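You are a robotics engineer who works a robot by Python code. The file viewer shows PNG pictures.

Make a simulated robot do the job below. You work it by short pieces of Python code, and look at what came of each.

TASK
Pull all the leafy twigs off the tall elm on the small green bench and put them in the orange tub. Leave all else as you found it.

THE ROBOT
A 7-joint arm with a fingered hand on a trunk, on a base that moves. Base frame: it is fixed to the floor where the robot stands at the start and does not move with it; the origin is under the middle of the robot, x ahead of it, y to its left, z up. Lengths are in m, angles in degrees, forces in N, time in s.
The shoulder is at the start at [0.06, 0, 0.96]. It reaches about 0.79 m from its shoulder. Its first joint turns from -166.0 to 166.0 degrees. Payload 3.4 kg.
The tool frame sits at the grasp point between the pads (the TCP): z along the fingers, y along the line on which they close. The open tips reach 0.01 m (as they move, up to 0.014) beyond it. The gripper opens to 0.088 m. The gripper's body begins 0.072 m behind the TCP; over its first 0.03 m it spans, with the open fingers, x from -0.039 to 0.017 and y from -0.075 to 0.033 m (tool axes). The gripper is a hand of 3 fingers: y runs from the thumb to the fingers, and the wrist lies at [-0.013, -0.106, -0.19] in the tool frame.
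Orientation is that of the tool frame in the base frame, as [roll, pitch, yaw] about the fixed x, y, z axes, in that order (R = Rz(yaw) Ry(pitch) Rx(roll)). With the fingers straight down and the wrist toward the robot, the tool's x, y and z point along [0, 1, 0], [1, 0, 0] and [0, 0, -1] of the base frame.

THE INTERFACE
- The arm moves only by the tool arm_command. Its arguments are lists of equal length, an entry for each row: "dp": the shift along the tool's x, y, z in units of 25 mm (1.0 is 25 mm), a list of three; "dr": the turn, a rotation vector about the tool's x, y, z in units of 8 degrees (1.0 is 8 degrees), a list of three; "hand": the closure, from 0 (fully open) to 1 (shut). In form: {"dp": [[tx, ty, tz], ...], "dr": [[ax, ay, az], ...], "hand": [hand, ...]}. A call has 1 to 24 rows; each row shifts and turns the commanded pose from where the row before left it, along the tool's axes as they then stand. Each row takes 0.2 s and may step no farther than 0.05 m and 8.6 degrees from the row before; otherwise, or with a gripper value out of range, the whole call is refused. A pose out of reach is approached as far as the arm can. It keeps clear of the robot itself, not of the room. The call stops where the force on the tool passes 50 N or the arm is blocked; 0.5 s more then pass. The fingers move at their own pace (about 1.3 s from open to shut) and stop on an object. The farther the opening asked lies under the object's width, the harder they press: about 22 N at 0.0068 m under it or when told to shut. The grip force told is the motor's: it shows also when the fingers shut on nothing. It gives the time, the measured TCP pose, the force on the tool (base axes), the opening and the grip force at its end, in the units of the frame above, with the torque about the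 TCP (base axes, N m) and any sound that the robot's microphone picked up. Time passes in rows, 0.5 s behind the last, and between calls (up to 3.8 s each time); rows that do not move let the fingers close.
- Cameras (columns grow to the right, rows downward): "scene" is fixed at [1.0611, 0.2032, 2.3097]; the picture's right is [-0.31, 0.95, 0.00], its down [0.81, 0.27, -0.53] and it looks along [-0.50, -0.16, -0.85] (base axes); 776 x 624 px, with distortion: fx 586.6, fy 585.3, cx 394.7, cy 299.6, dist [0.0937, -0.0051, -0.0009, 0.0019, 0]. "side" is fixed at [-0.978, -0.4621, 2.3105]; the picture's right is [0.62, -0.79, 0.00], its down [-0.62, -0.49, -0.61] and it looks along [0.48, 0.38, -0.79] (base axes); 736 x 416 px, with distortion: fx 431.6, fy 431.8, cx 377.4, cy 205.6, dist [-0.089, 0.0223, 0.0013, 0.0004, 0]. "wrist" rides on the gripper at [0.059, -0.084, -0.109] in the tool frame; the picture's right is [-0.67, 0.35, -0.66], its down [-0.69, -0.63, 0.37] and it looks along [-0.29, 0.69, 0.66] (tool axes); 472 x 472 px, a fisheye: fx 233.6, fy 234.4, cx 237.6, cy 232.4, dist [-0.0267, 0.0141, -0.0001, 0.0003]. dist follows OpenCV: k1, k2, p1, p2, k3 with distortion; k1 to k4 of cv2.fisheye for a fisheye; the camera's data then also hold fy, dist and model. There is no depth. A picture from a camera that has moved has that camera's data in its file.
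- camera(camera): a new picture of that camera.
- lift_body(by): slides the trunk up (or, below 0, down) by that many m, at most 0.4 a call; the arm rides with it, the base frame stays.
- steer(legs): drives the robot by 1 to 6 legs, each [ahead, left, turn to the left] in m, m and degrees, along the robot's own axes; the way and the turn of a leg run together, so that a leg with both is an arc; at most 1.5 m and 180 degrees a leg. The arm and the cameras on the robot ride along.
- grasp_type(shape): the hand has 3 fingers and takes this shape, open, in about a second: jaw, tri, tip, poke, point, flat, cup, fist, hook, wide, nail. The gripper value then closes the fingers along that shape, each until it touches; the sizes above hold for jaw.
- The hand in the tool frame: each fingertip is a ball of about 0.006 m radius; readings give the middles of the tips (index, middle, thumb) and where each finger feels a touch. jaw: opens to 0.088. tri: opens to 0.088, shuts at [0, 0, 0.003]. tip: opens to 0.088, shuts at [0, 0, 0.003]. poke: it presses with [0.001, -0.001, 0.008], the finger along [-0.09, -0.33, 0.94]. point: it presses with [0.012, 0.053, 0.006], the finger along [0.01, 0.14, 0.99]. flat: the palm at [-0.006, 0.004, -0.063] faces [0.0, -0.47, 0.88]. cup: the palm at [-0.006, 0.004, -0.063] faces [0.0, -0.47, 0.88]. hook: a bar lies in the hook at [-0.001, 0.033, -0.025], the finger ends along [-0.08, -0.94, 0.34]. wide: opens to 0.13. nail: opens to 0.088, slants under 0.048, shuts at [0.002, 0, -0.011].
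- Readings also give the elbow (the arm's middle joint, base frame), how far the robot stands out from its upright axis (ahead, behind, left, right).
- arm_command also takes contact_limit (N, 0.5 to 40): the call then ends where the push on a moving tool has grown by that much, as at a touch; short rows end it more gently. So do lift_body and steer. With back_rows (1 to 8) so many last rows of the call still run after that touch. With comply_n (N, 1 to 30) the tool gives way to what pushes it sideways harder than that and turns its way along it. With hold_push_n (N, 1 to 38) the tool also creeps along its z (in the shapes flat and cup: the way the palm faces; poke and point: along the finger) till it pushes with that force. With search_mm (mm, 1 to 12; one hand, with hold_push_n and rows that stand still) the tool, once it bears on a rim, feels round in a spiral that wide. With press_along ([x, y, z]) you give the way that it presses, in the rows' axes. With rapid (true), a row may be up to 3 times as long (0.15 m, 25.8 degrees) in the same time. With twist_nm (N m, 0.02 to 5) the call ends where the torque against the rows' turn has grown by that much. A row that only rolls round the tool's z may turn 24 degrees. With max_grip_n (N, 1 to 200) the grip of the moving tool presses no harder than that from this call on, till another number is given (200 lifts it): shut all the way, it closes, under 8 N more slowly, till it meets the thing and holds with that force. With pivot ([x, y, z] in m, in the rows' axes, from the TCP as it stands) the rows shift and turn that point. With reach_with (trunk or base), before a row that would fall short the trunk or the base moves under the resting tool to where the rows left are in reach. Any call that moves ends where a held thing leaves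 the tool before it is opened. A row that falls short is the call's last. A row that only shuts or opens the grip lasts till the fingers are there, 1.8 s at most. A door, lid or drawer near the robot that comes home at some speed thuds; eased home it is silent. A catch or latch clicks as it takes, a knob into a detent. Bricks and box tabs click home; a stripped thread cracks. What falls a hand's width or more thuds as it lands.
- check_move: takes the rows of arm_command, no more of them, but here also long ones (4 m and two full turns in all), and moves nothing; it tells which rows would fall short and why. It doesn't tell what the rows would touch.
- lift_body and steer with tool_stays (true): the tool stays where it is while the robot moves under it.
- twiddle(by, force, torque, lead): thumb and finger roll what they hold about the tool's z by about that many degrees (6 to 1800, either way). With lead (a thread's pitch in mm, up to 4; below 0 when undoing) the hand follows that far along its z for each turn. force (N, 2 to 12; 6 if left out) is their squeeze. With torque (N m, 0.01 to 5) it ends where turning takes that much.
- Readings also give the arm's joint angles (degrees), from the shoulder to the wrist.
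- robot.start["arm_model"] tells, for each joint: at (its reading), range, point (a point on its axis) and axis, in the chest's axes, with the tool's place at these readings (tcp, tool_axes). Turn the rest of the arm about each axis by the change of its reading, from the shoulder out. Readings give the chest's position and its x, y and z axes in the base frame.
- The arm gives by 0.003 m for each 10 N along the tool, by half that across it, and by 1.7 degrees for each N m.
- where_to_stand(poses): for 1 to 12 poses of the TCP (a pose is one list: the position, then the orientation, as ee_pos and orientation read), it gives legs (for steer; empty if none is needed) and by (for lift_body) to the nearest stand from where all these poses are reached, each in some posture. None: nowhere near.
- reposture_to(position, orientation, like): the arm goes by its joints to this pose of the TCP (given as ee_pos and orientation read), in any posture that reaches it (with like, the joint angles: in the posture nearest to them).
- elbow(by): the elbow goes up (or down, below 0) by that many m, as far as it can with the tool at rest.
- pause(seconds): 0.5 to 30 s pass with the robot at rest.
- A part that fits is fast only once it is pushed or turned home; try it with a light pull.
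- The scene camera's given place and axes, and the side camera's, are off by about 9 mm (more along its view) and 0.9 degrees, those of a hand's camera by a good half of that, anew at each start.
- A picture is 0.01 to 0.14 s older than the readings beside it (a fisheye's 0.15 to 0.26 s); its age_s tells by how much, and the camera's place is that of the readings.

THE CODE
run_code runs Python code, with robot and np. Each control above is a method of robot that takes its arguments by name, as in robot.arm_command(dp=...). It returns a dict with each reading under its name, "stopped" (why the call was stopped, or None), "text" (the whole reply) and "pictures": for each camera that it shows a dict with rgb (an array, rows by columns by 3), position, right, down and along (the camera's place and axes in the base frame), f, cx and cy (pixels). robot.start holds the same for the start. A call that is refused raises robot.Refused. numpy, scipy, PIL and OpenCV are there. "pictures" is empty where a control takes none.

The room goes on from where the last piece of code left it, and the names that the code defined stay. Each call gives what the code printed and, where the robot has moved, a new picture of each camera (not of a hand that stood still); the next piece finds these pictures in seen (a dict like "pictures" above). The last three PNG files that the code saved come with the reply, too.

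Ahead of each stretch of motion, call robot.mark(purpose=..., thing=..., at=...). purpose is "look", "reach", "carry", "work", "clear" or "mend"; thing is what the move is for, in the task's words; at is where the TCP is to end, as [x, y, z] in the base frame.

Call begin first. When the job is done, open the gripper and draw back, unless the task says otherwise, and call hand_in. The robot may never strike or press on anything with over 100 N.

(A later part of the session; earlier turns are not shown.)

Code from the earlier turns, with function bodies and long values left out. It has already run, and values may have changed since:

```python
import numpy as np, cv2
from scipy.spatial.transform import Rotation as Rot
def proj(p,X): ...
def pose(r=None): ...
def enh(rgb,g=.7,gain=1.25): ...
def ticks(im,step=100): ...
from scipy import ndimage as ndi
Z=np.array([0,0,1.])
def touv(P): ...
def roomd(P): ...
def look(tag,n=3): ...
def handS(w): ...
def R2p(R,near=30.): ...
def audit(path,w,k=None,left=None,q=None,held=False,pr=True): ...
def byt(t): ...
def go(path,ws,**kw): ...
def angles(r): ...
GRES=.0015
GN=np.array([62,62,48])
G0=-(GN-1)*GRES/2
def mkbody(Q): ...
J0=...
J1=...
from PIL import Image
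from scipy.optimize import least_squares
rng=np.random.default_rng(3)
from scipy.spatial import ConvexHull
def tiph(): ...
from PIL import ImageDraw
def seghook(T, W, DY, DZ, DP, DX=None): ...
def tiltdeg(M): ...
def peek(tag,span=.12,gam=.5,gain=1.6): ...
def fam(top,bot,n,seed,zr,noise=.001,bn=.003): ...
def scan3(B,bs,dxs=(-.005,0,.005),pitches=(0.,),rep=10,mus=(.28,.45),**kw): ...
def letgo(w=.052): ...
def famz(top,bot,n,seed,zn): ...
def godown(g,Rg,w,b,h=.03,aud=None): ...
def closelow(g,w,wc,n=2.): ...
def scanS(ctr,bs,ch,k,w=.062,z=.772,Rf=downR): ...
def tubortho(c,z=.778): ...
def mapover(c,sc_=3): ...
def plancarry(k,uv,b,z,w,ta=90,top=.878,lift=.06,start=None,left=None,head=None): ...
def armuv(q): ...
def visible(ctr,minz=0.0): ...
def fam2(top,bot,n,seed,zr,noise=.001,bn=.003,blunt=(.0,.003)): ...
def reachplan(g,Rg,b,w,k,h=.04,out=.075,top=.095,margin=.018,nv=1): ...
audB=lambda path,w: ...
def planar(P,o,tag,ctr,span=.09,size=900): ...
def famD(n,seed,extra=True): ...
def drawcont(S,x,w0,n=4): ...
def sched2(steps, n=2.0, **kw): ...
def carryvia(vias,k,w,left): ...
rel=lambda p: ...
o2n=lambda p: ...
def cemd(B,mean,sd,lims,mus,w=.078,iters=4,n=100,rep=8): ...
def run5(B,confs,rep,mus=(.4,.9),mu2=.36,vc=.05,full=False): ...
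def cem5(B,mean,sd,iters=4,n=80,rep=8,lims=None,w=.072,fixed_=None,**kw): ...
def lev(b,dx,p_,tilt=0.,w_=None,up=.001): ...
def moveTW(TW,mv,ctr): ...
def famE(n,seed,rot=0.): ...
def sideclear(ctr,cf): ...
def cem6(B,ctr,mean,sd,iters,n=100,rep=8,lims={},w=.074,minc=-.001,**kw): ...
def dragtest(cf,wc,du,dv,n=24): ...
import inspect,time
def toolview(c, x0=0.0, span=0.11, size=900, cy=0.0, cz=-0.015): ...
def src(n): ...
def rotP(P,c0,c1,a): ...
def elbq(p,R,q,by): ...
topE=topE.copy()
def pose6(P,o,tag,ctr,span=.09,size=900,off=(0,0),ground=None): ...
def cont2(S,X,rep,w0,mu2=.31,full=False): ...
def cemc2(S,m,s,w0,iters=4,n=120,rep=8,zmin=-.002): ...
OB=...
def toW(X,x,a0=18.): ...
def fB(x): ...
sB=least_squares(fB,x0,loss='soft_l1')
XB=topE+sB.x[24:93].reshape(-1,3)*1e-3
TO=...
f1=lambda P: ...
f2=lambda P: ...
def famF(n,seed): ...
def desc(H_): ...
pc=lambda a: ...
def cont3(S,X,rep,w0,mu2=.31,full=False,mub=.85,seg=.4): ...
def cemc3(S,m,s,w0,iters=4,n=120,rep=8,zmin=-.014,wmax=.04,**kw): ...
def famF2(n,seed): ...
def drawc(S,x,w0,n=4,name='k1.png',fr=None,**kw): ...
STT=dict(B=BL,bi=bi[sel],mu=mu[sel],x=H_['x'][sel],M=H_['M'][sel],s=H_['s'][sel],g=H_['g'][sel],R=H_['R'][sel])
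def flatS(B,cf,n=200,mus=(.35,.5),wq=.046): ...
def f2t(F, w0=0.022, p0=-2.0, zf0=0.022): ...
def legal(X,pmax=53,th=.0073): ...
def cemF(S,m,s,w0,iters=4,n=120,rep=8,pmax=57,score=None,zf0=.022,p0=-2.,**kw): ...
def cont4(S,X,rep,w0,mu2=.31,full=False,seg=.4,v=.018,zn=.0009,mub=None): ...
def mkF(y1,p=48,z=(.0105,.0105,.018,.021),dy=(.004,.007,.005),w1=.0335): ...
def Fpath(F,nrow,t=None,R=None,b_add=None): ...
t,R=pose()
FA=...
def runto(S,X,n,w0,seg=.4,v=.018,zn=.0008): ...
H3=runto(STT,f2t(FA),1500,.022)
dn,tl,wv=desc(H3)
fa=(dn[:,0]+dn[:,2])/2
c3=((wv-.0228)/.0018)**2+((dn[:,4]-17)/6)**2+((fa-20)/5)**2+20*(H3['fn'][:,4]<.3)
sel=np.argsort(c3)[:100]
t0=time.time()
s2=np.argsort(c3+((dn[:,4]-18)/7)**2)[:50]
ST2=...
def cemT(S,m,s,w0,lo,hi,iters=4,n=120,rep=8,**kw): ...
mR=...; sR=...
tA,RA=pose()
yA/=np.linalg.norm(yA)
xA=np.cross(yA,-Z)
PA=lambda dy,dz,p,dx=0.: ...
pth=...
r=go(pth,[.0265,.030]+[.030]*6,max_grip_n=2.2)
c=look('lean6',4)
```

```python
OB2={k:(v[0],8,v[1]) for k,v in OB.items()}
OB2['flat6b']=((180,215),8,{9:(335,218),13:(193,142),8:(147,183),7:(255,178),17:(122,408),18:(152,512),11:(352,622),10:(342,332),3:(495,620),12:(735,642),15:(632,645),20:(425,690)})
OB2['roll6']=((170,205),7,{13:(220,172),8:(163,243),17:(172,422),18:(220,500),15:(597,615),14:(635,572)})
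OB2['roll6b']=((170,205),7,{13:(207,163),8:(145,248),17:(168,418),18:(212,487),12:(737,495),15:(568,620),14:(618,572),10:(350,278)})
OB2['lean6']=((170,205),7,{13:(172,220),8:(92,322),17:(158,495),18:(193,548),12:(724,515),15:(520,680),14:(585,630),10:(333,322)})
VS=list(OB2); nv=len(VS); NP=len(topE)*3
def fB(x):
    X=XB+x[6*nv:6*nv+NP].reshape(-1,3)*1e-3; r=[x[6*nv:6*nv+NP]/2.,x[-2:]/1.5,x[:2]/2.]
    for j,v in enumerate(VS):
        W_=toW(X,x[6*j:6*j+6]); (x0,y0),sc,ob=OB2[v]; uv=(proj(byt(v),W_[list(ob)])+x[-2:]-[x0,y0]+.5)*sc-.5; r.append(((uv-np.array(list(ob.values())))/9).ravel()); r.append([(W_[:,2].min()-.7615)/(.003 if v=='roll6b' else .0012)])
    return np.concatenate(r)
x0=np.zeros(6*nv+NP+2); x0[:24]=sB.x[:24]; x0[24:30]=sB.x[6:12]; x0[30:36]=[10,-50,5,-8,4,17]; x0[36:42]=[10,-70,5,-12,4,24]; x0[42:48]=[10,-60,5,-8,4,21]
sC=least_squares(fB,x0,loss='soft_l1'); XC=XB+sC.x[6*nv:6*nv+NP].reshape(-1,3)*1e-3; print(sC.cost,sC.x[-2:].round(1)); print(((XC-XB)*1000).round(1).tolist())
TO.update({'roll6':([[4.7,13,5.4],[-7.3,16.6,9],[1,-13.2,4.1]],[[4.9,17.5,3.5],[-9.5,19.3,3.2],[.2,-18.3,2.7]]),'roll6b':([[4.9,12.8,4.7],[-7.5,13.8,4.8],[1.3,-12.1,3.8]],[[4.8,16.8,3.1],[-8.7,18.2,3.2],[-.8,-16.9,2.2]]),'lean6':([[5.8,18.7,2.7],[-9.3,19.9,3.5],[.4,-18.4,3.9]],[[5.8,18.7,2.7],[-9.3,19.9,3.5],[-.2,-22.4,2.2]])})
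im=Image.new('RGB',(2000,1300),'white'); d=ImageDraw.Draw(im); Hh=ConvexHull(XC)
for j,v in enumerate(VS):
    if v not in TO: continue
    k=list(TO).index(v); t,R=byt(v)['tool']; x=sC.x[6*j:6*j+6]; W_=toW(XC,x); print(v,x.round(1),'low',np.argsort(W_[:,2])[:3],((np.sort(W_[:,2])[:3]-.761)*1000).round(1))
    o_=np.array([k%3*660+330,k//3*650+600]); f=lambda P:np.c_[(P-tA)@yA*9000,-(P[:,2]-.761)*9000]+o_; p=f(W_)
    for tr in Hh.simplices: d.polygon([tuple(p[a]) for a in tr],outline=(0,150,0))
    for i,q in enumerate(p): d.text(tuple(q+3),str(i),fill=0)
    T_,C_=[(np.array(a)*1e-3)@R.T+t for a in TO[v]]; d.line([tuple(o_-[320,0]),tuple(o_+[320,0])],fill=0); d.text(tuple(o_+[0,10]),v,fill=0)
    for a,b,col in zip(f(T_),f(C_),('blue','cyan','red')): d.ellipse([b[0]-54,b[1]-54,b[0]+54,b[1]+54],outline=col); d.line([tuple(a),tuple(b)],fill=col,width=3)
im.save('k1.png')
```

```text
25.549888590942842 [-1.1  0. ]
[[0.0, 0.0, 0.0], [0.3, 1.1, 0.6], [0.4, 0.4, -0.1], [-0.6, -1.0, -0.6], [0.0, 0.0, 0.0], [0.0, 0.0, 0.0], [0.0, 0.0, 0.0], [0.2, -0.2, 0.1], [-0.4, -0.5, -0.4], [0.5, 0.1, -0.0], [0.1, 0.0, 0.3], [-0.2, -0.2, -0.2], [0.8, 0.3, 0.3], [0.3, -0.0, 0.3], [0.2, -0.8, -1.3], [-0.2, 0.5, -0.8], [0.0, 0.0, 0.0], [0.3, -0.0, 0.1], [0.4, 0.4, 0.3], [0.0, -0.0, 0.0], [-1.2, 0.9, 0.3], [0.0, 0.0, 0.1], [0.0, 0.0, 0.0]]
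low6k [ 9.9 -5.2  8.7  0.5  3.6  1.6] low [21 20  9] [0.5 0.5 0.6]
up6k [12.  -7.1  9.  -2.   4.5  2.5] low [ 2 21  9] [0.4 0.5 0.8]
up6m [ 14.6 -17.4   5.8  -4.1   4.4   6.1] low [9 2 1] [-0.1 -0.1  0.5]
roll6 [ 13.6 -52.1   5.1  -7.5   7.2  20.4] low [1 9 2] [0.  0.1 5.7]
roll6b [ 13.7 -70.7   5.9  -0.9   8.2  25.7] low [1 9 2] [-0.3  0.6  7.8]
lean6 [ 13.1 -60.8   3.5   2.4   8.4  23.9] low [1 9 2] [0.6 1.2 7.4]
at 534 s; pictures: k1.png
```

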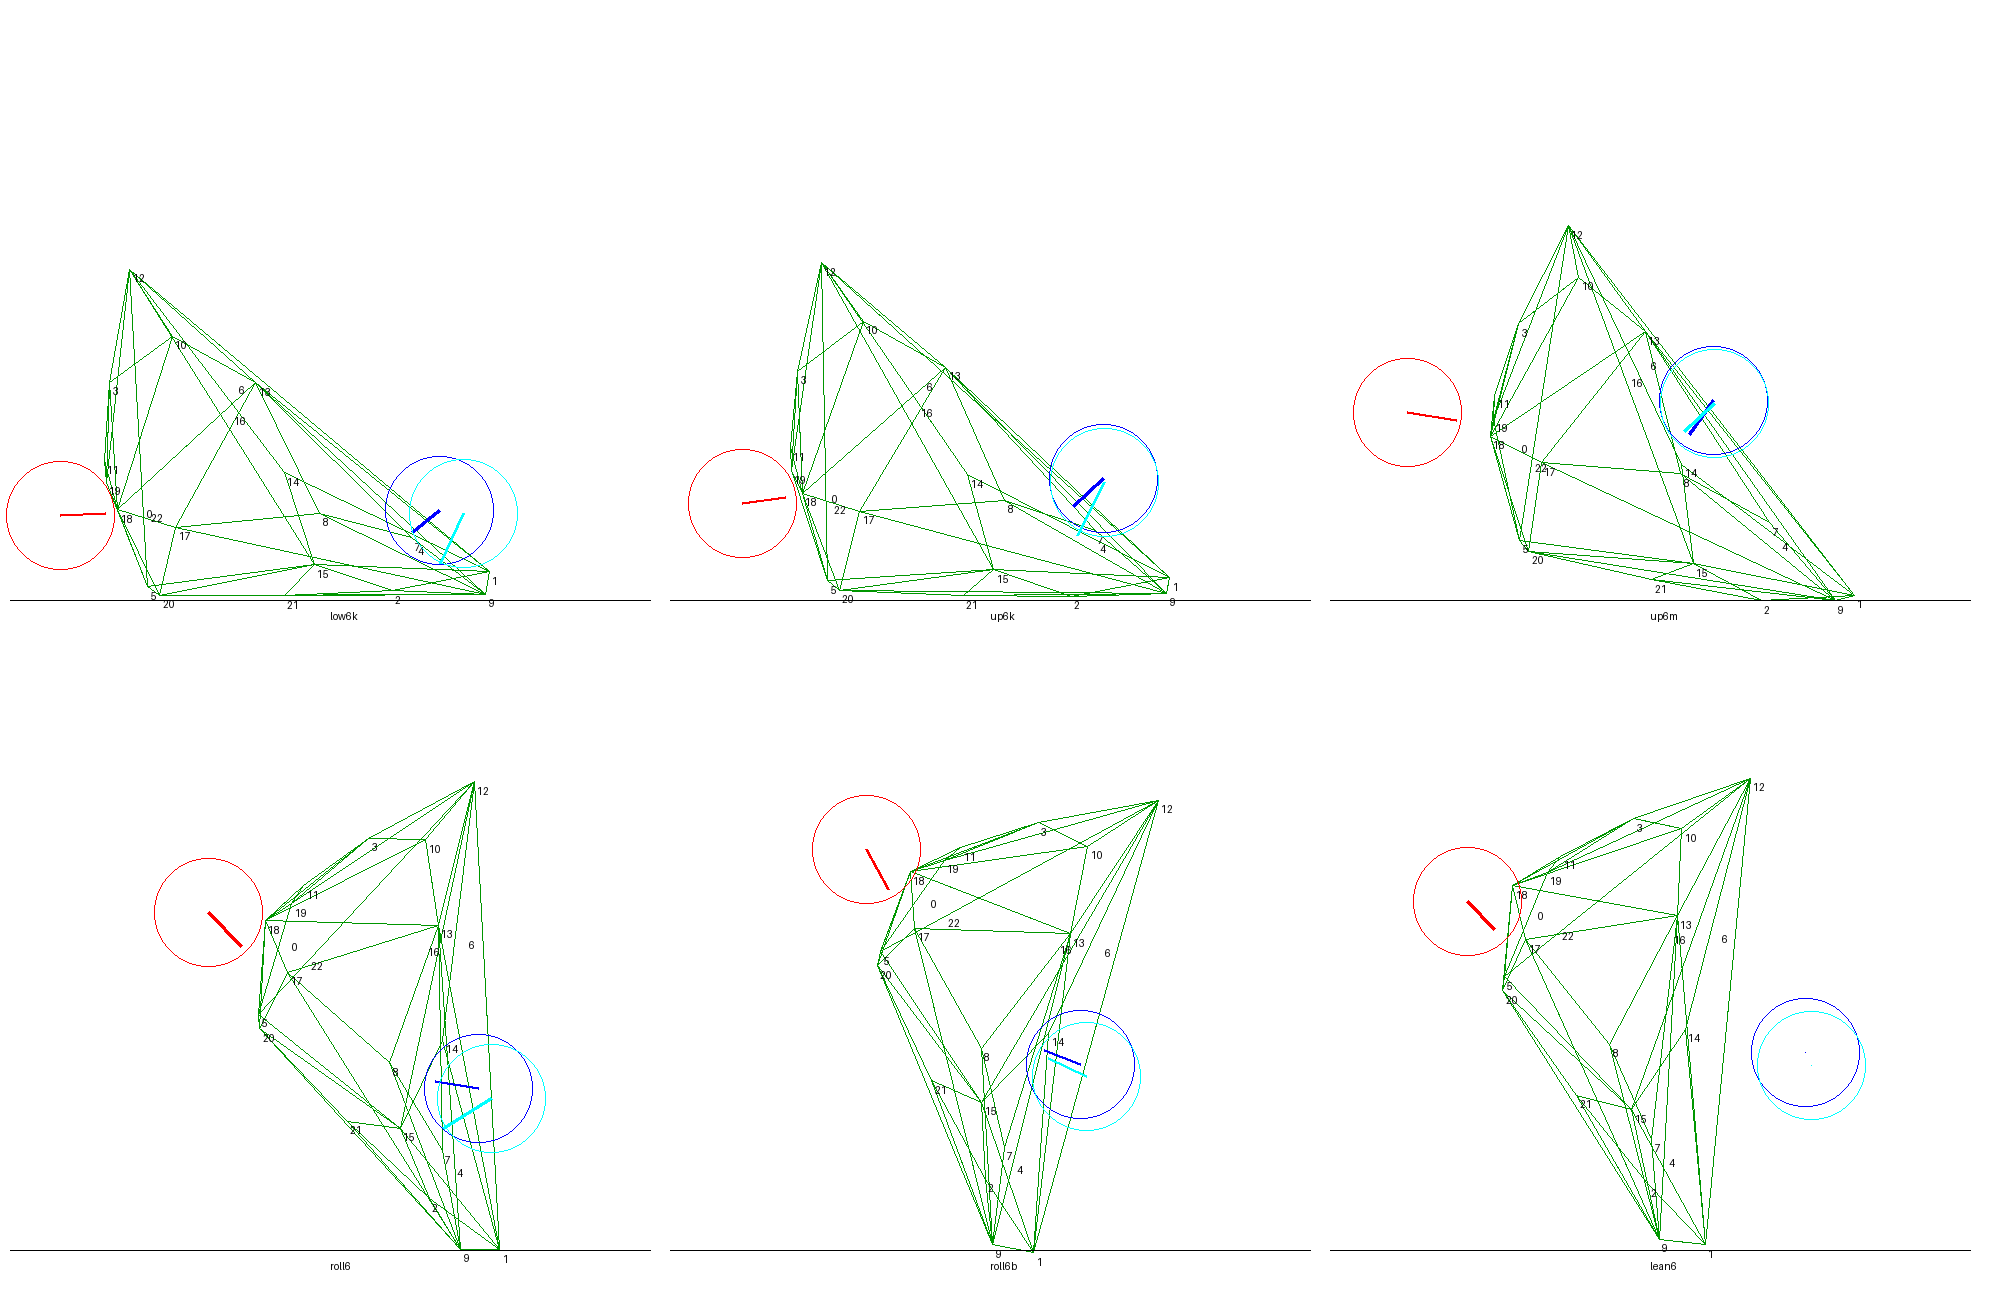

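```python
t0=time.time()
def famG(n,seed):
    rg_=np.random.default_rng(seed); out=[]
    for i in range(n):
        T=XC.copy(); T[12,2]-=rg_.uniform(0,.005); T[[18,20,5],0]+=rg_.uniform(0,.002); T[[1,6,13],2]-=rg_.uniform(0,.002)
        out+=fam2(T,np.array([[-.008,.004,0],[0,-.012,0],[.003,.009,0],[.008,-.015,0]])+[0,0,rg_.uniform(0,.002)],1,seed*200+i,(0,1e-6),noise=.001,bn=.002,blunt=(.001,.003))
    return out
BN=famG(24,17); Sm=np.diag([1,-1,1.]); B0=toW(np.zeros((1,3)),np.zeros(6))[0]; A_=toW(np.eye(3),np.zeros(6))-B0
def sdf(B,Pb):
    q=np.clip((Pb-G0)/GRES,0,GN-1.001).T; G=B['G'].reshape(tuple(GN)+(4,)); return np.array([ndi.map_coordinates(G[...,k],q,order=1) for k in range(4)]).T
def mkstates(BB,xfit,n,thumb_n,w,sd=(3,4,4,1.5,1,1.5),pen=(.0001,.0012)):
    t,R=pose(); g=Sm@A_@(t-B0); Rr=Sm@A_@R; y=Rr[:,1].copy(); y[2]=0; y/=np.linalg.norm(y); th=(J0+(J1-J0)*w/.088)[2,0]@Rr.T+g; out=[]
    for _ in range(n*30):
        j=rng.integers(len(BB)); B=BB[j]; x=xfit+rng.normal(size=6)*sd; Ro=Rot.from_rotvec(x[:3],degrees=True).as_matrix(); M_=Sm@Ro@Sm; p=Sm@(Ro@(Sm@B['cm'])+x[3:]*1e-3); p[2]-=(B['V']@M_.T+p)[:,2].min()+.0001
        ss=np.linspace(.012,-.008,81); e=sdf(B,(th-(p+ss[:,None]*y))@M_); k=np.argmax(e[:,0]<.006-rng.uniform(*pen))
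        if k==0 or abs(ss[k])>.006: continue
        nw=M_@e[k,1:]; a=np.degrees(np.arctan2(nw[2],-nw@y))
        if thumb_n[0]<a<thumb_n[1]: out.append((j,p+ss[k]*y,M_,a,ss[k]))
        if len(out)==n: break
    m_=len(out); print(m_,'normal',pc([o[3] for o in out]),'shift',pc([o[4]*1e3 for o in out]),len({o[0] for o in out}))
    return dict(B=BB,bi=np.array([o[0] for o in out]),mu=rng.uniform(.36,.55,m_),x=np.array([o[1] for o in out],np.float32),M=np.array([o[2] for o in out],np.float32),s=np.full((m_,2),w/.088,np.float32),g=np.tile(g,(m_,1)).astype(np.float32),R=np.tile(Rr,(m_,1,1)).astype(np.float32))
ST3=mkstates(BN,sC.x[42:48],150,(38,56),.0305)
XS=np.array([[.026,dy/2,dz,dp,0,.016,dy,dz,dp,0] for dp in (0,-8,-16) for dy in (.002,.007,.012) for dz in (-.002,.001,.004)])
print(cont4(ST3,XS,30,.0305,mu2=.27).reshape(3,3,3).round(2),time.time()-t0)
```

```text
150 normal [38.5 40.1 42.2] shift [-1.2  0.5  2.8] 9
[[[0.23 0.09 0.06]
  [0.14 0.31 0.1 ]
  [0.23 0.31 0.1 ]]

 [[0.27 0.34 0.05]
  [0.22 0.29 0.16]
  [0.2  0.38 0.26]]

 [[0.26 0.42 0.18]
  [0.29 0.43 0.31]
  [0.21 0.35 0.28]]] 25.661507844924927
at 534 s; pictures: none, as the robot has not moved
```

```python
t0=time.time(); ST3=mkstates(BN,sC.x[42:48],150,(33,56),.0305,sd=(4,4,4,1.5,1,1.5))
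mS,sS=cemT(ST3,[.030,.003,.001,-8,0, .024,.008,.001,-12,0, .012,.008,.001,-12,0],[.004,.004,.003,8,.002, .005,.006,.003,10,.003, .004,.007,.003,12,.003],.0305,[.005,-.02,-.012,-40,-.012],[.04,.022,.015,22,.012],8,n=100,rep=10,mu2=.27)
print(sS.round(4),cont4(ST3,mS,150,.0305,mu2=.27),cont4(ST3,mS,150,.0305,mu2=.31,seg=.8,v=.008),time.time()-t0); drawc(ST3,mS,.0305,fr=[0,2,4,6,8,10,12,16])
```

```text
150 normal [33.6 36.8 40.5] shift [-1.7  0.5  2.5] 13
0 mean 0.29 elite 0.54 [[29.2, 6.7, 0.0, -8.0, -0.6], [24.2, 5.3, 0.8, -14.2, -0.6], [11.7, 7.5, 1.0, -14.5, -1.1]]
1 mean 0.35 elite 0.68 [[27.2, 8.8, 0.7, -9.1, -0.4], [24.2, 7.0, 1.3, -11.4, 1.5], [11.6, 5.8, 1.3, -18.3, -1.0]]
2 mean 0.44 elite 0.71 [[26.9, 9.4, 0.7, -8.0, -0.1], [23.5, 7.3, 1.6, -12.8, 2.4], [11.7, 5.9, 2.1, -14.5, -1.0]]
3 mean 0.47 elite 0.71 [[27.0, 11.4, 0.6, -7.1, 0.3], [23.1, 9.0, 1.7, -11.0, 4.6], [12.7, 7.1, 1.9, -14.9, -1.1]]
4 mean 0.52 elite 0.75 [[27.1, 11.8, 0.8, -6.7, 0.7], [24.2, 9.8, 2.3, -11.5, 5.2], [12.1, 6.9, 2.3, -15.8, -1.2]]
5 mean 0.58 elite 0.84 [[26.6, 11.9, 1.6, -7.2, 1.0], [24.9, 9.7, 2.2, -11.8, 5.5], [12.6, 7.8, 2.3, -19.4, -1.1]]
6 mean 0.61 elite 0.86 [[27.2, 12.2, 1.6, -9.4, 1.8], [27.9, 9.3, 2.1, -10.9, 5.5], [13.2, 7.9, 1.9, -19.1, -1.2]]
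7 mean 0.60 elite 0.84 [[28.5, 12.8, 2.1, -9.5, 2.2], [27.0, 9.3, 2.1, -11.9, 5.1], [13.8, 6.9, 2.1, -18.6, -1.2]]
[0.0027 0.002  0.0019 3.6605 0.0015 0.0034 0.0044 0.0016 3.6744 0.0019 0.003  0.0029 0.001  4.6236 0.002 ] [0.7713] [0.652] 227.65924382209778
at 534 s; pictures: k1.png
```

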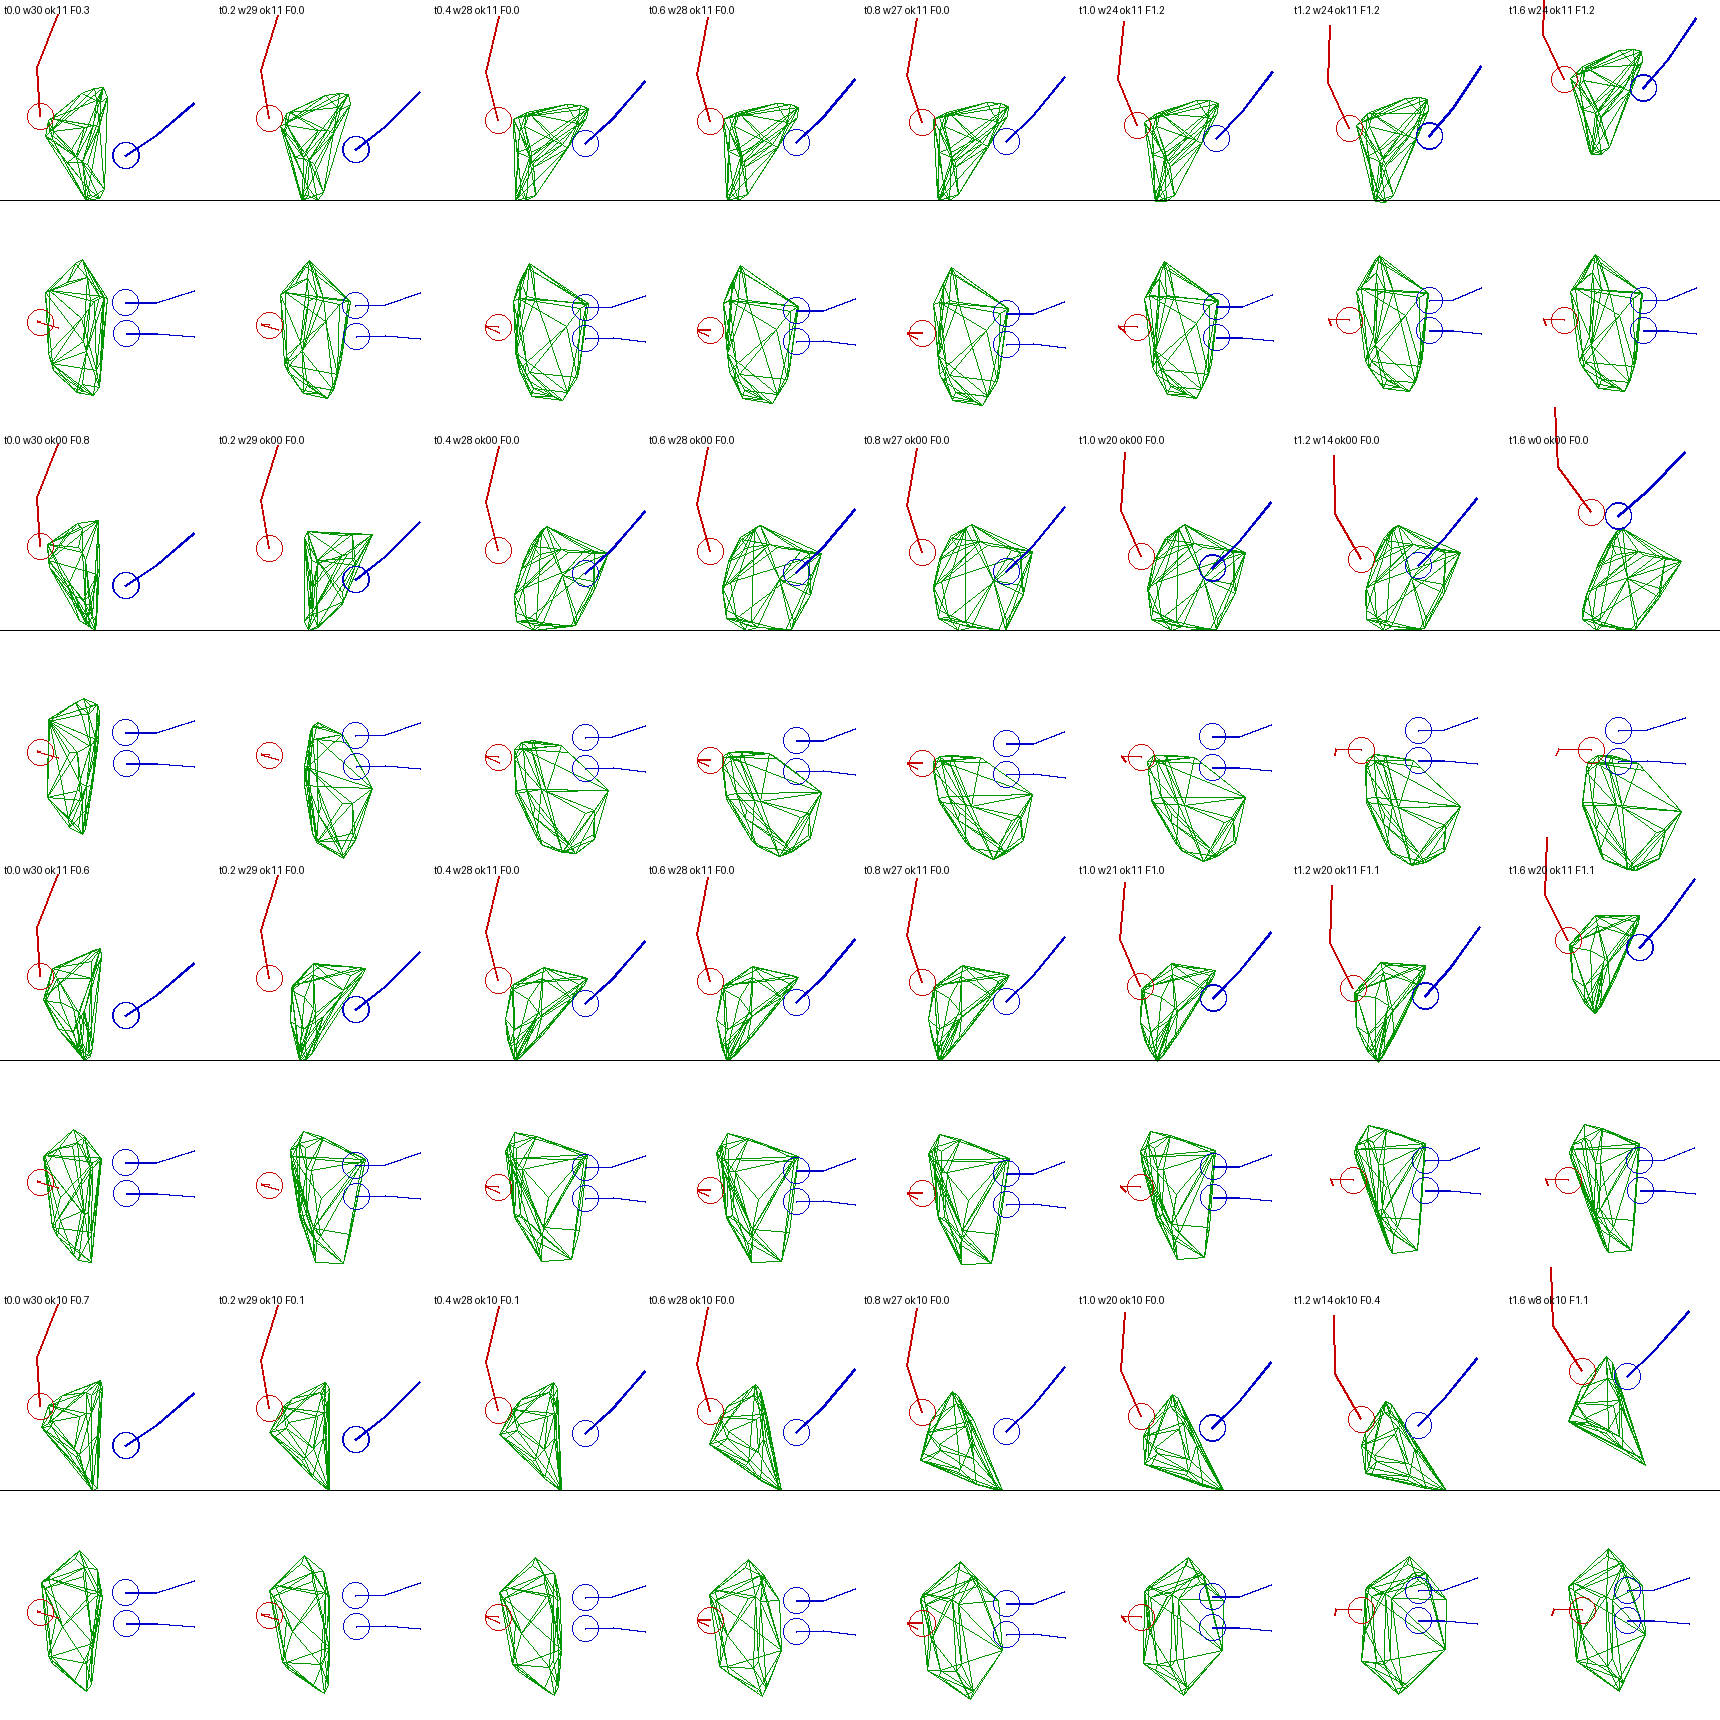

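```python
t0=time.time(); S0=mkstates(BN,sC.x[42:48]+[0,-1,0,0,0,0],900,(28,58),.0305,sd=(4,4,4,1.5,1,1.5),pen=(.0002,.0012)); n=len(S0['bi']); z=np.zeros((n,2))
def settle(S,w,T=.4):
    n=len(S['bi']); z=np.zeros((n,2)); return simulate4(S['B'],S['bi'],S['g'],S['R'],np.full(n,w),S['mu'],hook=seghook(np.array([0,T]),z+w,z,z,z),tc=T,tl=.001,v=.018,init=(S['x'].copy(),S['M'].copy(),S['s'].copy()),trace=True,mub=.85)
o=settle(S0,.0305); dn,tl,wv=desc(o); keep=(o['fn'][:,4]>.02)&(o['fn'][:,[0,2]].sum(1)<.01)&(tl>55)&(tl<68); print(keep.sum(),'thumb',pc(dn[keep,4]),'F',pc(o['fn'][keep,4]*10),'tilt',pc(tl[keep]),len(set(S0['bi'][keep])),'mu',pc(S0['mu'][keep]*100))
k=np.where(keep&(dn[:,4]>8))[0]; print(len(k)); ST3=dict(B=BN,bi=S0['bi'][k],mu=S0['mu'][k],x=o['x'][k],M=o['M'][k],s=o['s'][k],g=S0['g'][k],R=S0['R'][k])
print('last',cont4(ST3,mS,100,.0305,mu2=.27))
XS=np.array([[.020,-.002,0,0,0,.012,dy,dz+dp*-.0003,dp,0,.012,dy,dz+dp*-.0003,dp,0] for dp in (0,-10,-20) for dy in (.002,.008,.014) for dz in (-.006,-.003,0)])
print(cont4(ST3,XS,24,.0305,mu2=.27).reshape(3,3,3).round(2),time.time()-t0)
```

```text
900 normal [29.  33.6 39.9] shift [-1.5  0.5  3. ] 20
4 thumb [ 7.1 14.3 18.7] F [0.2 0.3 0.6] tilt [55.7 56.4 58.1] 3 mu [46.1 50.2 52.9]
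3
last [0.03]
[[[0.06 0.1  0.18]
  [0.1  0.11 0.19]
  [0.08 0.12 0.16]]

 [[0.1  0.21 0.2 ]
  [0.09 0.11 0.22]
  [0.14 0.15 0.22]]

 [[0.15 0.1  0.09]
  [0.2  0.08 0.08]
  [0.1  0.06 0.12]]] 17.549224615097046
at 534 s; pictures: none, as the robot has not moved
```

```python
t0=time.time()
def posed(BB,xfit,n,tool,w,sd=(3,3,3,1,1.5,1.)):
    t,R=tool; g=Sm@A_@(t-B0); Rr=Sm@A_@R; bi=rng.integers(0,len(BB),n); X=[];Ms=[]
    for j in bi:
        B=BB[j]; x=xfit+rng.normal(size=6)*sd; Ro=Rot.from_rotvec(x[:3],degrees=True).as_matrix(); M_=Sm@Ro@Sm; p=Sm@(Ro@(Sm@B['cm'])+x[3:]*1e-3); p[2]-=(B['V']@M_.T+p)[:,2].min()+.0001; X.append(p); Ms.append(M_)
    return dict(B=BB,bi=bi,mu=rng.uniform(.36,.58,n),x=np.array(X,np.float32),M=np.array(Ms,np.float32),s=np.full((n,2),w/.088,np.float32),g=np.tile(g,(n,1)).astype(np.float32),R=np.tile(Rr,(n,1,1)).astype(np.float32))
n=1500; S0=posed(BN,sC.x[36:42],n,(tA,RA),.027); t,R=pose(); d=t-tA; print(d@yA,d[2],d@xA)
T=np.array([0,.05,.35,.5,.65,.95,1.25]); tile_=lambda a:np.tile(a,(n,1)); zn=rng.normal(size=(n,1))*.0006
o=simulate4(BN,S0['bi'],S0['g'],S0['R'],np.full(n,.027),S0['mu'],hook=seghook(T,tile_([.027,.012,.012,.0265,.0305,.0305,.0305]),tile_([0,0,0,.0006,.002,d@yA,d@yA]),tile_([0,0,0,-.001,-.002,d[2],d[2]])+zn*[0,0,0,1,1,1,1],tile_([0,0,0,0,-4,-20.5,-20.5]),tile_([0,0,0,0,0,d@xA,d@xA])),tc=1.25,tl=.001,v=.04,init=(S0['x'].copy(),S0['M'].copy(),S0['s'].copy()),trace=True,mub=.85)
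dn,tl,wv=desc(o); f3=o['out'][3]; w3=f3[2].sum(1)*.044; tl3=np.degrees(np.arccos(f3[4][:,2,2])); print('pinched w',pc(w3*1e3),'tilt',pc(tl3))
th=o['fn'][:,4]>.005; fi=o['fn'][:,:4].sum(1)>.005; print('thumb only',(th&~fi).mean(),'fingers only',(fi&~th).mean(),'none',(~fi&~th).mean())
keep=th&~fi&(tl>52)&(tl<70); print(keep.sum(),'thumb',pc(dn[keep,4]),'F',pc(o['fn'][keep,4]*10),'tilt',pc(tl[keep]),len(set(S0['bi'][keep])),'mu',pc(S0['mu'][keep]*100),time.time()-t0)
```

```text
0.001134921741177917 -0.0026000000000000467 -0.0006339973512575858
pinched w [13.5 19.3 22.3] tilt [ 89.6 106.1 119.1]
thumb only 0.017333333333333333 fingers only 0.78 none 0.16933333333333334
Traceback (most recent call last):
  File "code425", line 12, in <module>
    keep=th&~fi&(tl>52)&(tl<70); print(keep.sum(),'thumb',pc(dn[keep,4]),'F',pc(o['fn'][keep,4]*10),'tilt',pc(tl[keep]),len(set(S0['bi'][keep])),'mu',pc(S0['mu'][keep]*100),time.time()-t0)
                                                          ~~^^^^^^^^^^^^
  File "code398", line 18, in <lambda>
    pc=lambda a:np.percentile(a,[10,50,90]).round(1)
                ~~~~~~~~~~~~~^^^^^^^^^^^^^^
IndexError: index -1 is out of bounds for axis 0 with size 0
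at 534 s; pictures: none, as the robot has not moved
```

```python
t0=time.time()
def famH(n,seed):
    rg_=np.random.default_rng(seed); out=[]
    for i in range(n):
        T=XC.copy(); T[12,2]-=rg_.uniform(0,.006); T[[20,5],0]+=rg_.uniform(.003,.008); T[18,0]+=rg_.uniform(0,.002); T[18,2]-=rg_.uniform(0,.003); T[1,2]-=rg_.uniform(0,.003)
        T=np.vstack([T,[[rg_.uniform(-.018,-.012),rg_.uniform(-.006,.006),rg_.uniform(.011,.015)],[rg_.uniform(.010,.015),rg_.uniform(-.006,.006),rg_.uniform(0,.003)]]])
        out+=fam2(T,np.array([[-.008,.004,0],[0,-.012,0],[.003,.009,0],[.008,-.015,0]])+[0,0,rg_.uniform(0,.001)],1,seed*200+i,(0,1e-6),noise=.001,bn=.002,blunt=(.001,.003))
    return out
BH=famH(70,19); n=2100; S0=posed(BH,sC.x[36:42]+[0,3,0,0,0,0],n,(tA,RA),.027); zn=rng.normal(size=(n,1))*.0006
o=simulate4(BH,S0['bi'],S0['g'],S0['R'],np.full(n,.027),S0['mu'],hook=seghook(T,tile_([.027,.012,.012,.0265,.0305,.0305,.0305]),tile_([0,0,0,.0006,.002,d@yA,d@yA]),tile_([0,0,0,-.001,-.002,d[2],d[2]])+zn*[0,0,0,1,1,1,1],tile_([0,0,0,0,-4,-20.5,-20.5]),tile_([0,0,0,0,0,d@xA,d@xA])),tc=1.25,tl=.001,v=.04,init=(S0['x'].copy(),S0['M'].copy(),S0['s'].copy()),trace=True,mub=.85)
dn,tl,wv=desc(o); f3=o['out'][3]; w3=f3[2].sum(1)*.044; tl3=np.degrees(np.arccos(f3[4][:,2,2])); print('pinched w',pc(w3*1e3),'tilt',pc(tl3))
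th=o['fn'][:,4]>.005; fi=o['fn'][:,:4].sum(1)>.005; print('thumb only',(th&~fi).mean(),'fingers only',(fi&~th).mean(),'none',(~fi&~th).mean())
keep=th&~fi&(tl>50)&(tl<72); print(keep.sum())
if keep.sum(): print('thumb',pc(dn[keep,4]),'F',pc(o['fn'][keep,4]*10),'tilt',pc(tl[keep]),pc(tl3[keep]),pc(w3[keep]*1e3),len(set(S0['bi'][keep])),'mu',pc(S0['mu'][keep]*100),time.time()-t0)
```

```text
pinched w [13.3 22.5 25.5] tilt [ 73.4  97.3 121.9]
thumb only 0.2795238095238095 fingers only 0.6414285714285715 none 0.04428571428571428
3
thumb [ 1.   2.2 16.6] F [0.1 0.1 0.1] tilt [50.6 50.9 51.6] [80.7 81.2 84.9] [24.5 24.5 24.5] 2 mu [56.6 57.1 57.2] 76.01570057868958
at 534 s; pictures: none, as the robot has not moved
```

```python
t0=time.time(); BHN=BH[:50]+BN[:10]; ST4=mkstates(BHN,sC.x[42:48],300,(36,56),.0305,sd=(4,3,4,1.5,1,1.5),pen=(0,.0003)); t,R=pose(); print(R2p(R,0))
# keep hulls whose gap to the fingers is as measured
def gapF(S):
    out=[]
    for j,x,M_,g,Rr in zip(S['bi'],S['x'],S['M'],S['g'],S['R']): P=(J0+(J1-J0)*.0305/.088)[:2,0]@Rr.T+g; e=sdf(S['B'][j],(P-x)@M_); out.append(e[:,0].min()-.006)
    return np.array(out)
gp=gapF(ST4); print('gap',pc(gp*1e3)); k=np.where((gp>.003)&(gp<.011))[0]; print(len(k)); ST4={a:(v if a=='B' else v[k]) for a,v in ST4.items()}
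def about(p,dy=0,dz=0,w=.012,dx=0,c=(-.016,.004),p0=23.5):
    f=lambda a:np.array([c[0]*np.cos(np.radians(a))-c[1]*np.sin(np.radians(a)),-c[0]*np.sin(np.radians(a))-c[1]*np.cos(np.radians(a))]); e=f(p0)-f(p0+p); return [w,e[0]+dy,e[1]+dz,p,dx]
XS=np.array([about(0,-.002)+about(p/2,dy/2,dz/2)+about(p,dy,dz) for p in (0,-15,-30) for dy in (0,.006,.012,.018) for dz in (-.005,-.002,.001)])
print(cont4(ST4,XS,24,.0305,mu2=.28).reshape(3,4,3).round(2), time.time()-t0)
```

```text
72 normal [36.3 38.6 41.3] shift [1.5 4.  5.5] 21
[ 5.9819 -2.4129 13.3202]
gap [-0.1  1.3  3.5]
16
[[[0.11 0.09 0.12]
  [0.15 0.08 0.11]
  [0.09 0.09 0.13]
  [0.16 0.16 0.17]]

 [[0.06 0.09 0.05]
  [0.06 0.09 0.06]
  [0.09 0.06 0.09]
  [0.05 0.12 0.1 ]]

 [[0.08 0.08 0.12]
  [0.09 0.12 0.09]
  [0.06 0.09 0.12]
  [0.11 0.08 0.11]]] 21.883622646331787
at 534 s; pictures: none, as the robot has not moved
```

```python
TO['flat6b']=None; del TO['flat6b']
VT=['low6k','up6k','up6m','roll6','roll6b','lean6']
def inTw(v,x):
    t,R=byt(v)['tool']; B_=toW(np.zeros((1,3)),x)[0]; A=toW(np.eye(3),x)-B_; return [((np.array(a)*1e-3)@R.T+t-B_)@A.T for a in TO[v]]
def fD(x):
    r=[fB(x[:-3])]; az,el=np.radians(x[-3:-1]); nW=np.array([np.cos(el)*np.cos(az),np.cos(el)*np.sin(az),np.sin(el)])
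    for v in VT:
        j=VS.index(v); T_,C_=inTw(v,x[6*j:6*j+6]); r.append([(C_[2]@nW-x[-1]*1e-3)/.0007]); dd=C_[2]-T_[2]; r.append((dd/np.linalg.norm(dd)-nW)/.14)
    return np.concatenate(r)
sD=least_squares(fD,np.r_[sC.x,0,-8,19.],loss='soft_l1'); print(sD.cost,sD.x[-3:].round(1)); XD=XB+sD.x[6*nv:6*nv+NP].reshape(-1,3)*1e-3
Rrest=Rot.from_rotvec(sD.x[6:9],degrees=True); zr=Rrest.apply(XD)[:,2].min(); rest=lambda P:Rrest.apply(P)-[0,0,zr]
im=Image.new('RGB',(1900,900),'white'); d=ImageDraw.Draw(im); f1=lambda P:np.c_[P[:,0]*14000+520,800-P[:,2]*14000]; f2=lambda P:np.c_[P[:,0]*12000+1480,450+P[:,1]*12000]; XR=rest(XD); Hh=ConvexHull(XR)
for f in (f1,f2):
    p=f(XR)
    for tr in Hh.simplices: d.polygon([tuple(p[k]) for k in tr],outline=(0,150,0))
    for i,q in enumerate(p): d.text(tuple(q+3),str(i),fill=0)
CON={}
for v,col in zip(VT,('red','orange','magenta','blue','black','brown')):
    j=VS.index(v); T_,C_=[rest(a) for a in inTw(v,sD.x[6*j:6*j+6])]; CON[v]=(T_,C_); print(v,sD.x[6*j:6*j+6].round(1),(C_*1000).round(1).tolist())
    for f,rr in ((f1,84),(f2,72)):
        for k,(a,b) in enumerate(zip(f(T_),f(C_))):
            if k!=1 or f is f2: d.ellipse([b[0]-rr,b[1]-rr,b[0]+rr,b[1]+rr],outline=col)
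            d.line([tuple(a),tuple(b)],fill=col,width=3 if k!=1 else 1)
im.save('k1.png'); print((XR*1000).round(1).tolist())
```

```text
31.364859053488992 [ -4.9 -10.   18.6]
low6k [10.1 -5.   8.   0.7  4.1  1.4] [[-23.1, -0.4, 9.6], [-23.7, -14.8, 9.3], [19.1, 2.0, 9.1]]
up6k [12.1 -6.9  8.3 -1.7  5.1  2.5] [[-20.9, -0.6, 12.8], [-19.2, -13.6, 12.7], [19.3, 0.7, 8.7]]
up6m [ 15.8 -20.6   7.6  -0.3   6.5   8.4] [[-12.9, -0.4, 19.0], [-10.6, -14.2, 19.7], [20.1, -0.5, 8.8]]
roll6 [ 14.2 -53.6   4.3  -7.    8.   21.4] [[-15.2, -5.2, 13.9], [-13.1, -19.6, 13.8], [19.3, -0.4, 4.4]]
roll6b [ 14.4 -70.7   5.1  -0.6   8.8  26. ] [[-12.7, -4.3, 17.1], [-10.7, -17.7, 16.5], [19.2, -1.2, 5.3]]
lean6 [ 13.  -59.8   3.3   2.3   8.3  22.3] [[-17.1, -5.3, 25.4], [-14.6, -20.2, 24.1], [18.4, -0.2, 4.4]]
[[8.6, 12.1, 10.1], [-25.5, -19.7, 3.0], [-13.6, -28.9, 0.5], [14.3, -2.9, 23.6], [-20.1, 0.1, 6.1], [12.1, -17.1, 0.9], [2.3, -16.6, 23.8], [-21.6, 14.2, 6.6], [-12.7, 24.2, 9.5], [-28.4, 2.5, 0.1], [4.7, 17.7, 29.1], [14.3, 2.4, 15.0], [13.8, -14.2, 36.2], [-6.2, 28.1, 23.7], [-1.4, -29.0, 13.6], [-4.0, -34.3, 3.3], [0.5, 0.9, 20.4], [4.0, 19.5, 8.0], [10.9, 15.8, 9.6], [14.6, -0.6, 12.5], [10.8, -16.7, 0.1], [-2.4, -22.3, 0.0], [11.1, -9.5, 9.6]]
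at 534 s; pictures: k1.png
```

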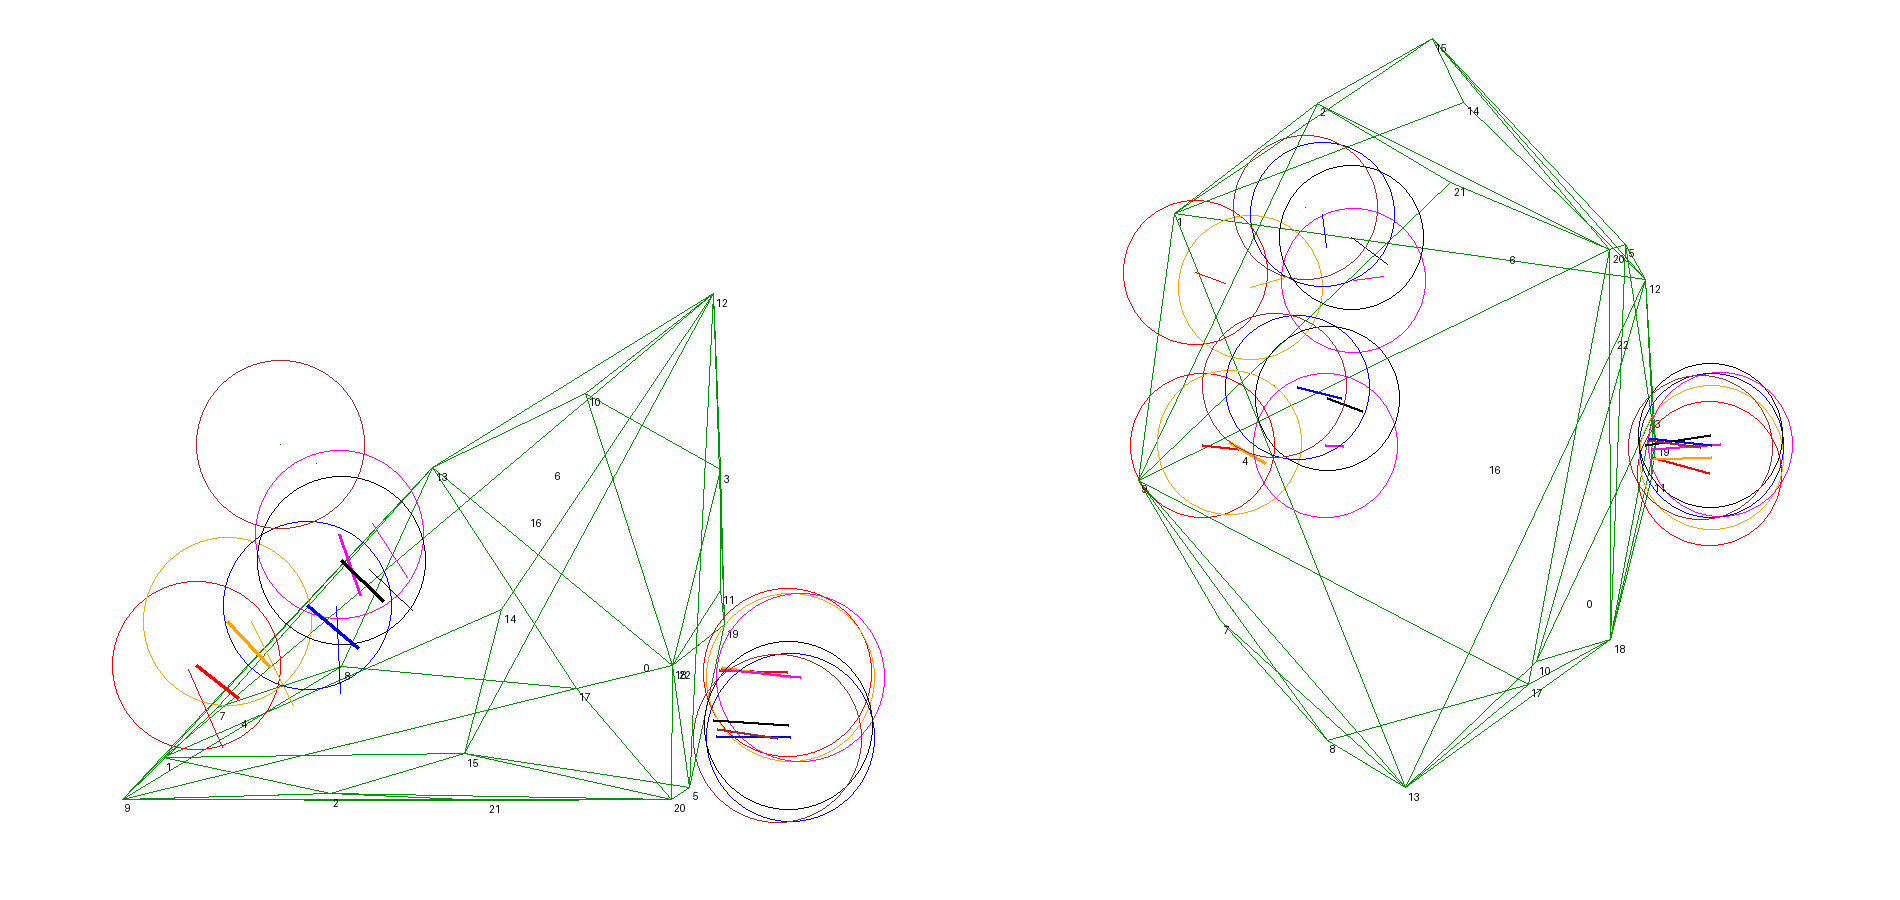

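```python
t0=time.time()
def famI(n,seed):
    rg_=np.random.default_rng(seed); out=[]
    for i in range(n):
        T=XR.copy(); f=rg_.uniform(.62,.85); T[:,2]=np.where(T[:,2]>10,10+(T[:,2]-10)*f*.85,T[:,2]) if False else np.where(T[:,2]>.010,.010+(T[:,2]-.010)*f*.85,T[:,2]); T[[20,5,18],0]+=rg_.uniform(0,.002,3)
        T=np.vstack([T,[[rg_.uniform(.0128,.0142),rg_.uniform(-.005,.005),rg_.uniform(0.0005,.005)]]]); T+=rg_.normal(size=T.shape)*.0006; T[:,2]=np.maximum(T[:,2],0)
        c=T.mean(0); d_=T-c; d_/=np.linalg.norm(d_,axis=1)[:,None]; e=np.cross(d_,rg_.normal(size=T.shape)); e/=np.linalg.norm(e,axis=1)[:,None]; bl=rg_.uniform(.0015,.003); X=np.vstack([T,T-d_*.003+e*bl,T-d_*.003-e*bl]); X[:,2]=np.maximum(X[:,2],0); X[:,0]=np.minimum(X[:,0],.0148)
        out.append(mkbody(Rrest.inv().apply(X+[0,0,zr])*[1,-1,1]))
    return out
BI=famI(50,23); print(time.time()-t0); n=1500; S0=posed(BI,sD.x[36:42],n,(tA,RA),.024,sd=(2,2.5,2,.7,1.5,1)); zn=rng.normal(size=(n,1))*.0006; d=pose()[0]-tA
o=simulate4(BI,S0['bi'],S0['g'],S0['R'],np.full(n,.024),S0['mu'],hook=seghook(T,tile_([.024,.012,.012,.0265,.0305,.0305,.0305]),tile_([0,0,0,.0006,.002,d@yA,d@yA]),tile_([0,0,0,-.001,-.002,d[2],d[2]])+zn*[0,0,0,1,1,1,1],tile_([0,0,0,0,-4,-20.5,-20.5]),tile_([0,0,0,0,0,d@xA,d@xA])),tc=1.25,tl=.001,v=.04,init=(S0['x'].copy(),S0['M'].copy(),S0['s'].copy()),trace=True,mub=.85)
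dn,tl,wv=desc(o); f3=o['out'][3]; w3=f3[2].sum(1)*.044; tl3=np.degrees(np.arccos(f3[4][:,2,2])); print('pinched w',pc(w3*1e3),'tilt',pc(tl3))
th=o['fn'][:,4]>.005; fi=o['fn'][:,:4].sum(1)>.005; print('thumb only',(th&~fi).mean(),'fingers only',(fi&~th).mean(),'none',(~fi&~th).mean(),'tilt of thumb-only',pc(tl[th&~fi]))
keep=th&~fi&(tl>50)&(tl<72); print(keep.sum())
if keep.sum(): print('thumb',pc(dn[keep,4]),'F',pc(o['fn'][keep,4]*10),'tilt',pc(tl[keep]),pc(tl3[keep]),pc(w3[keep]*1e3),len(set(S0['bi'][keep])),'mu',pc(S0['mu'][keep]*100),time.time()-t0)
```

```text
21.84237265586853
pinched w [15.8 18.1 19.8] tilt [75.6 80.9 98.2]
thumb only 0.414 fingers only 0.364 none 0.222 tilt of thumb-only [37.2 42.4 48.9]
36
thumb [ 9.  13.1 17.8] F [0.1 0.1 0.2] tilt [50.6 51.9 53.9] [79.8 84.1 88.6] [16.3 18.4 19.6] 17 mu [38.9 48.1 55.9] 49.33733129501343
at 534 s; pictures: none, as the robot has not moved
```

```python
tB,RB=pose(); PB=lambda dy,dz,p=0,dx=0.:(tB+yA*dy+Z*dz+xA*dx,RB@Rot.from_euler('x',p,degrees=True).as_matrix())
arc=lambda y:np.sqrt(.0455**2-(.0232-y)**2)-np.sqrt(.0455**2-.0232**2)
ys=[.001,.0025,.0045,.0065,.0085,.0105,.0105,.0105]; pth=[PB(y,arc(y)-min(.0013,y*.3)) for y in ys]; print([round((p[0]-tB)[2]*1000,1) for p in pth])
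o=audit(pth+[PB(.024,.005)],.03,6,left=[16]); H=handS(.026)[0]; Pq=H[:,:3]@RB.T+PB(.024,.005)[0]; print('side',(roomd(Pq)-H[:,3])[Pq[:,2]>.79].min())
robot.mark(purpose='mend',thing='fallen leafy twig',at=PB(.02,.005)[0].tolist())
r=go(pth,.030,contact_limit=3.); angles(r); print(tiph(),r['fingertips'],r['wrist_force'])
def crop(tag):
    c=look(tag,4); Image.fromarray(ticks(cv2.resize(enh(c['rgb'],.5,1.5)[205:335,170:300],None,fx=7,fy=7,interpolation=cv2.INTER_CUBIC),70)).save('k1.png')
crop('push6')
```

```text
[np.float64(0.3), np.float64(0.6), np.float64(1.0), np.float64(1.9), np.float64(2.6), np.float64(3.3), np.float64(3.3), np.float64(3.3)]
rows 9 clear wood/leaf/room [0.039 0.1   0.004] at [0 0 8] ikerr 0.0000 jump 4 margin 56 [ 5. 34.  3. 83. -8. 50. 29.]
side 0.004604604491367074
go: t 535.4 None err mm [-1.3  0.3 -2.5] deg 0.1 w 0.0304 grip 0.0 q [ 4. 32.  3. 87. -8. 48. 30.] [] {}
w 0.0304 grip 0.0 F [-0.06, 0.25, -0.09] z 0.7936
   index None
   middle None
   thumb None
[782.3 782.1 801.1] [[0.0045, 0.0206, 0.0034], [-0.009, 0.0203, 0.0035], [0.0, -0.021, 0.001]] [-0.2, 1.4, 0.3]
at 535 s; pictures: scene, wrist, side, k1.png
```

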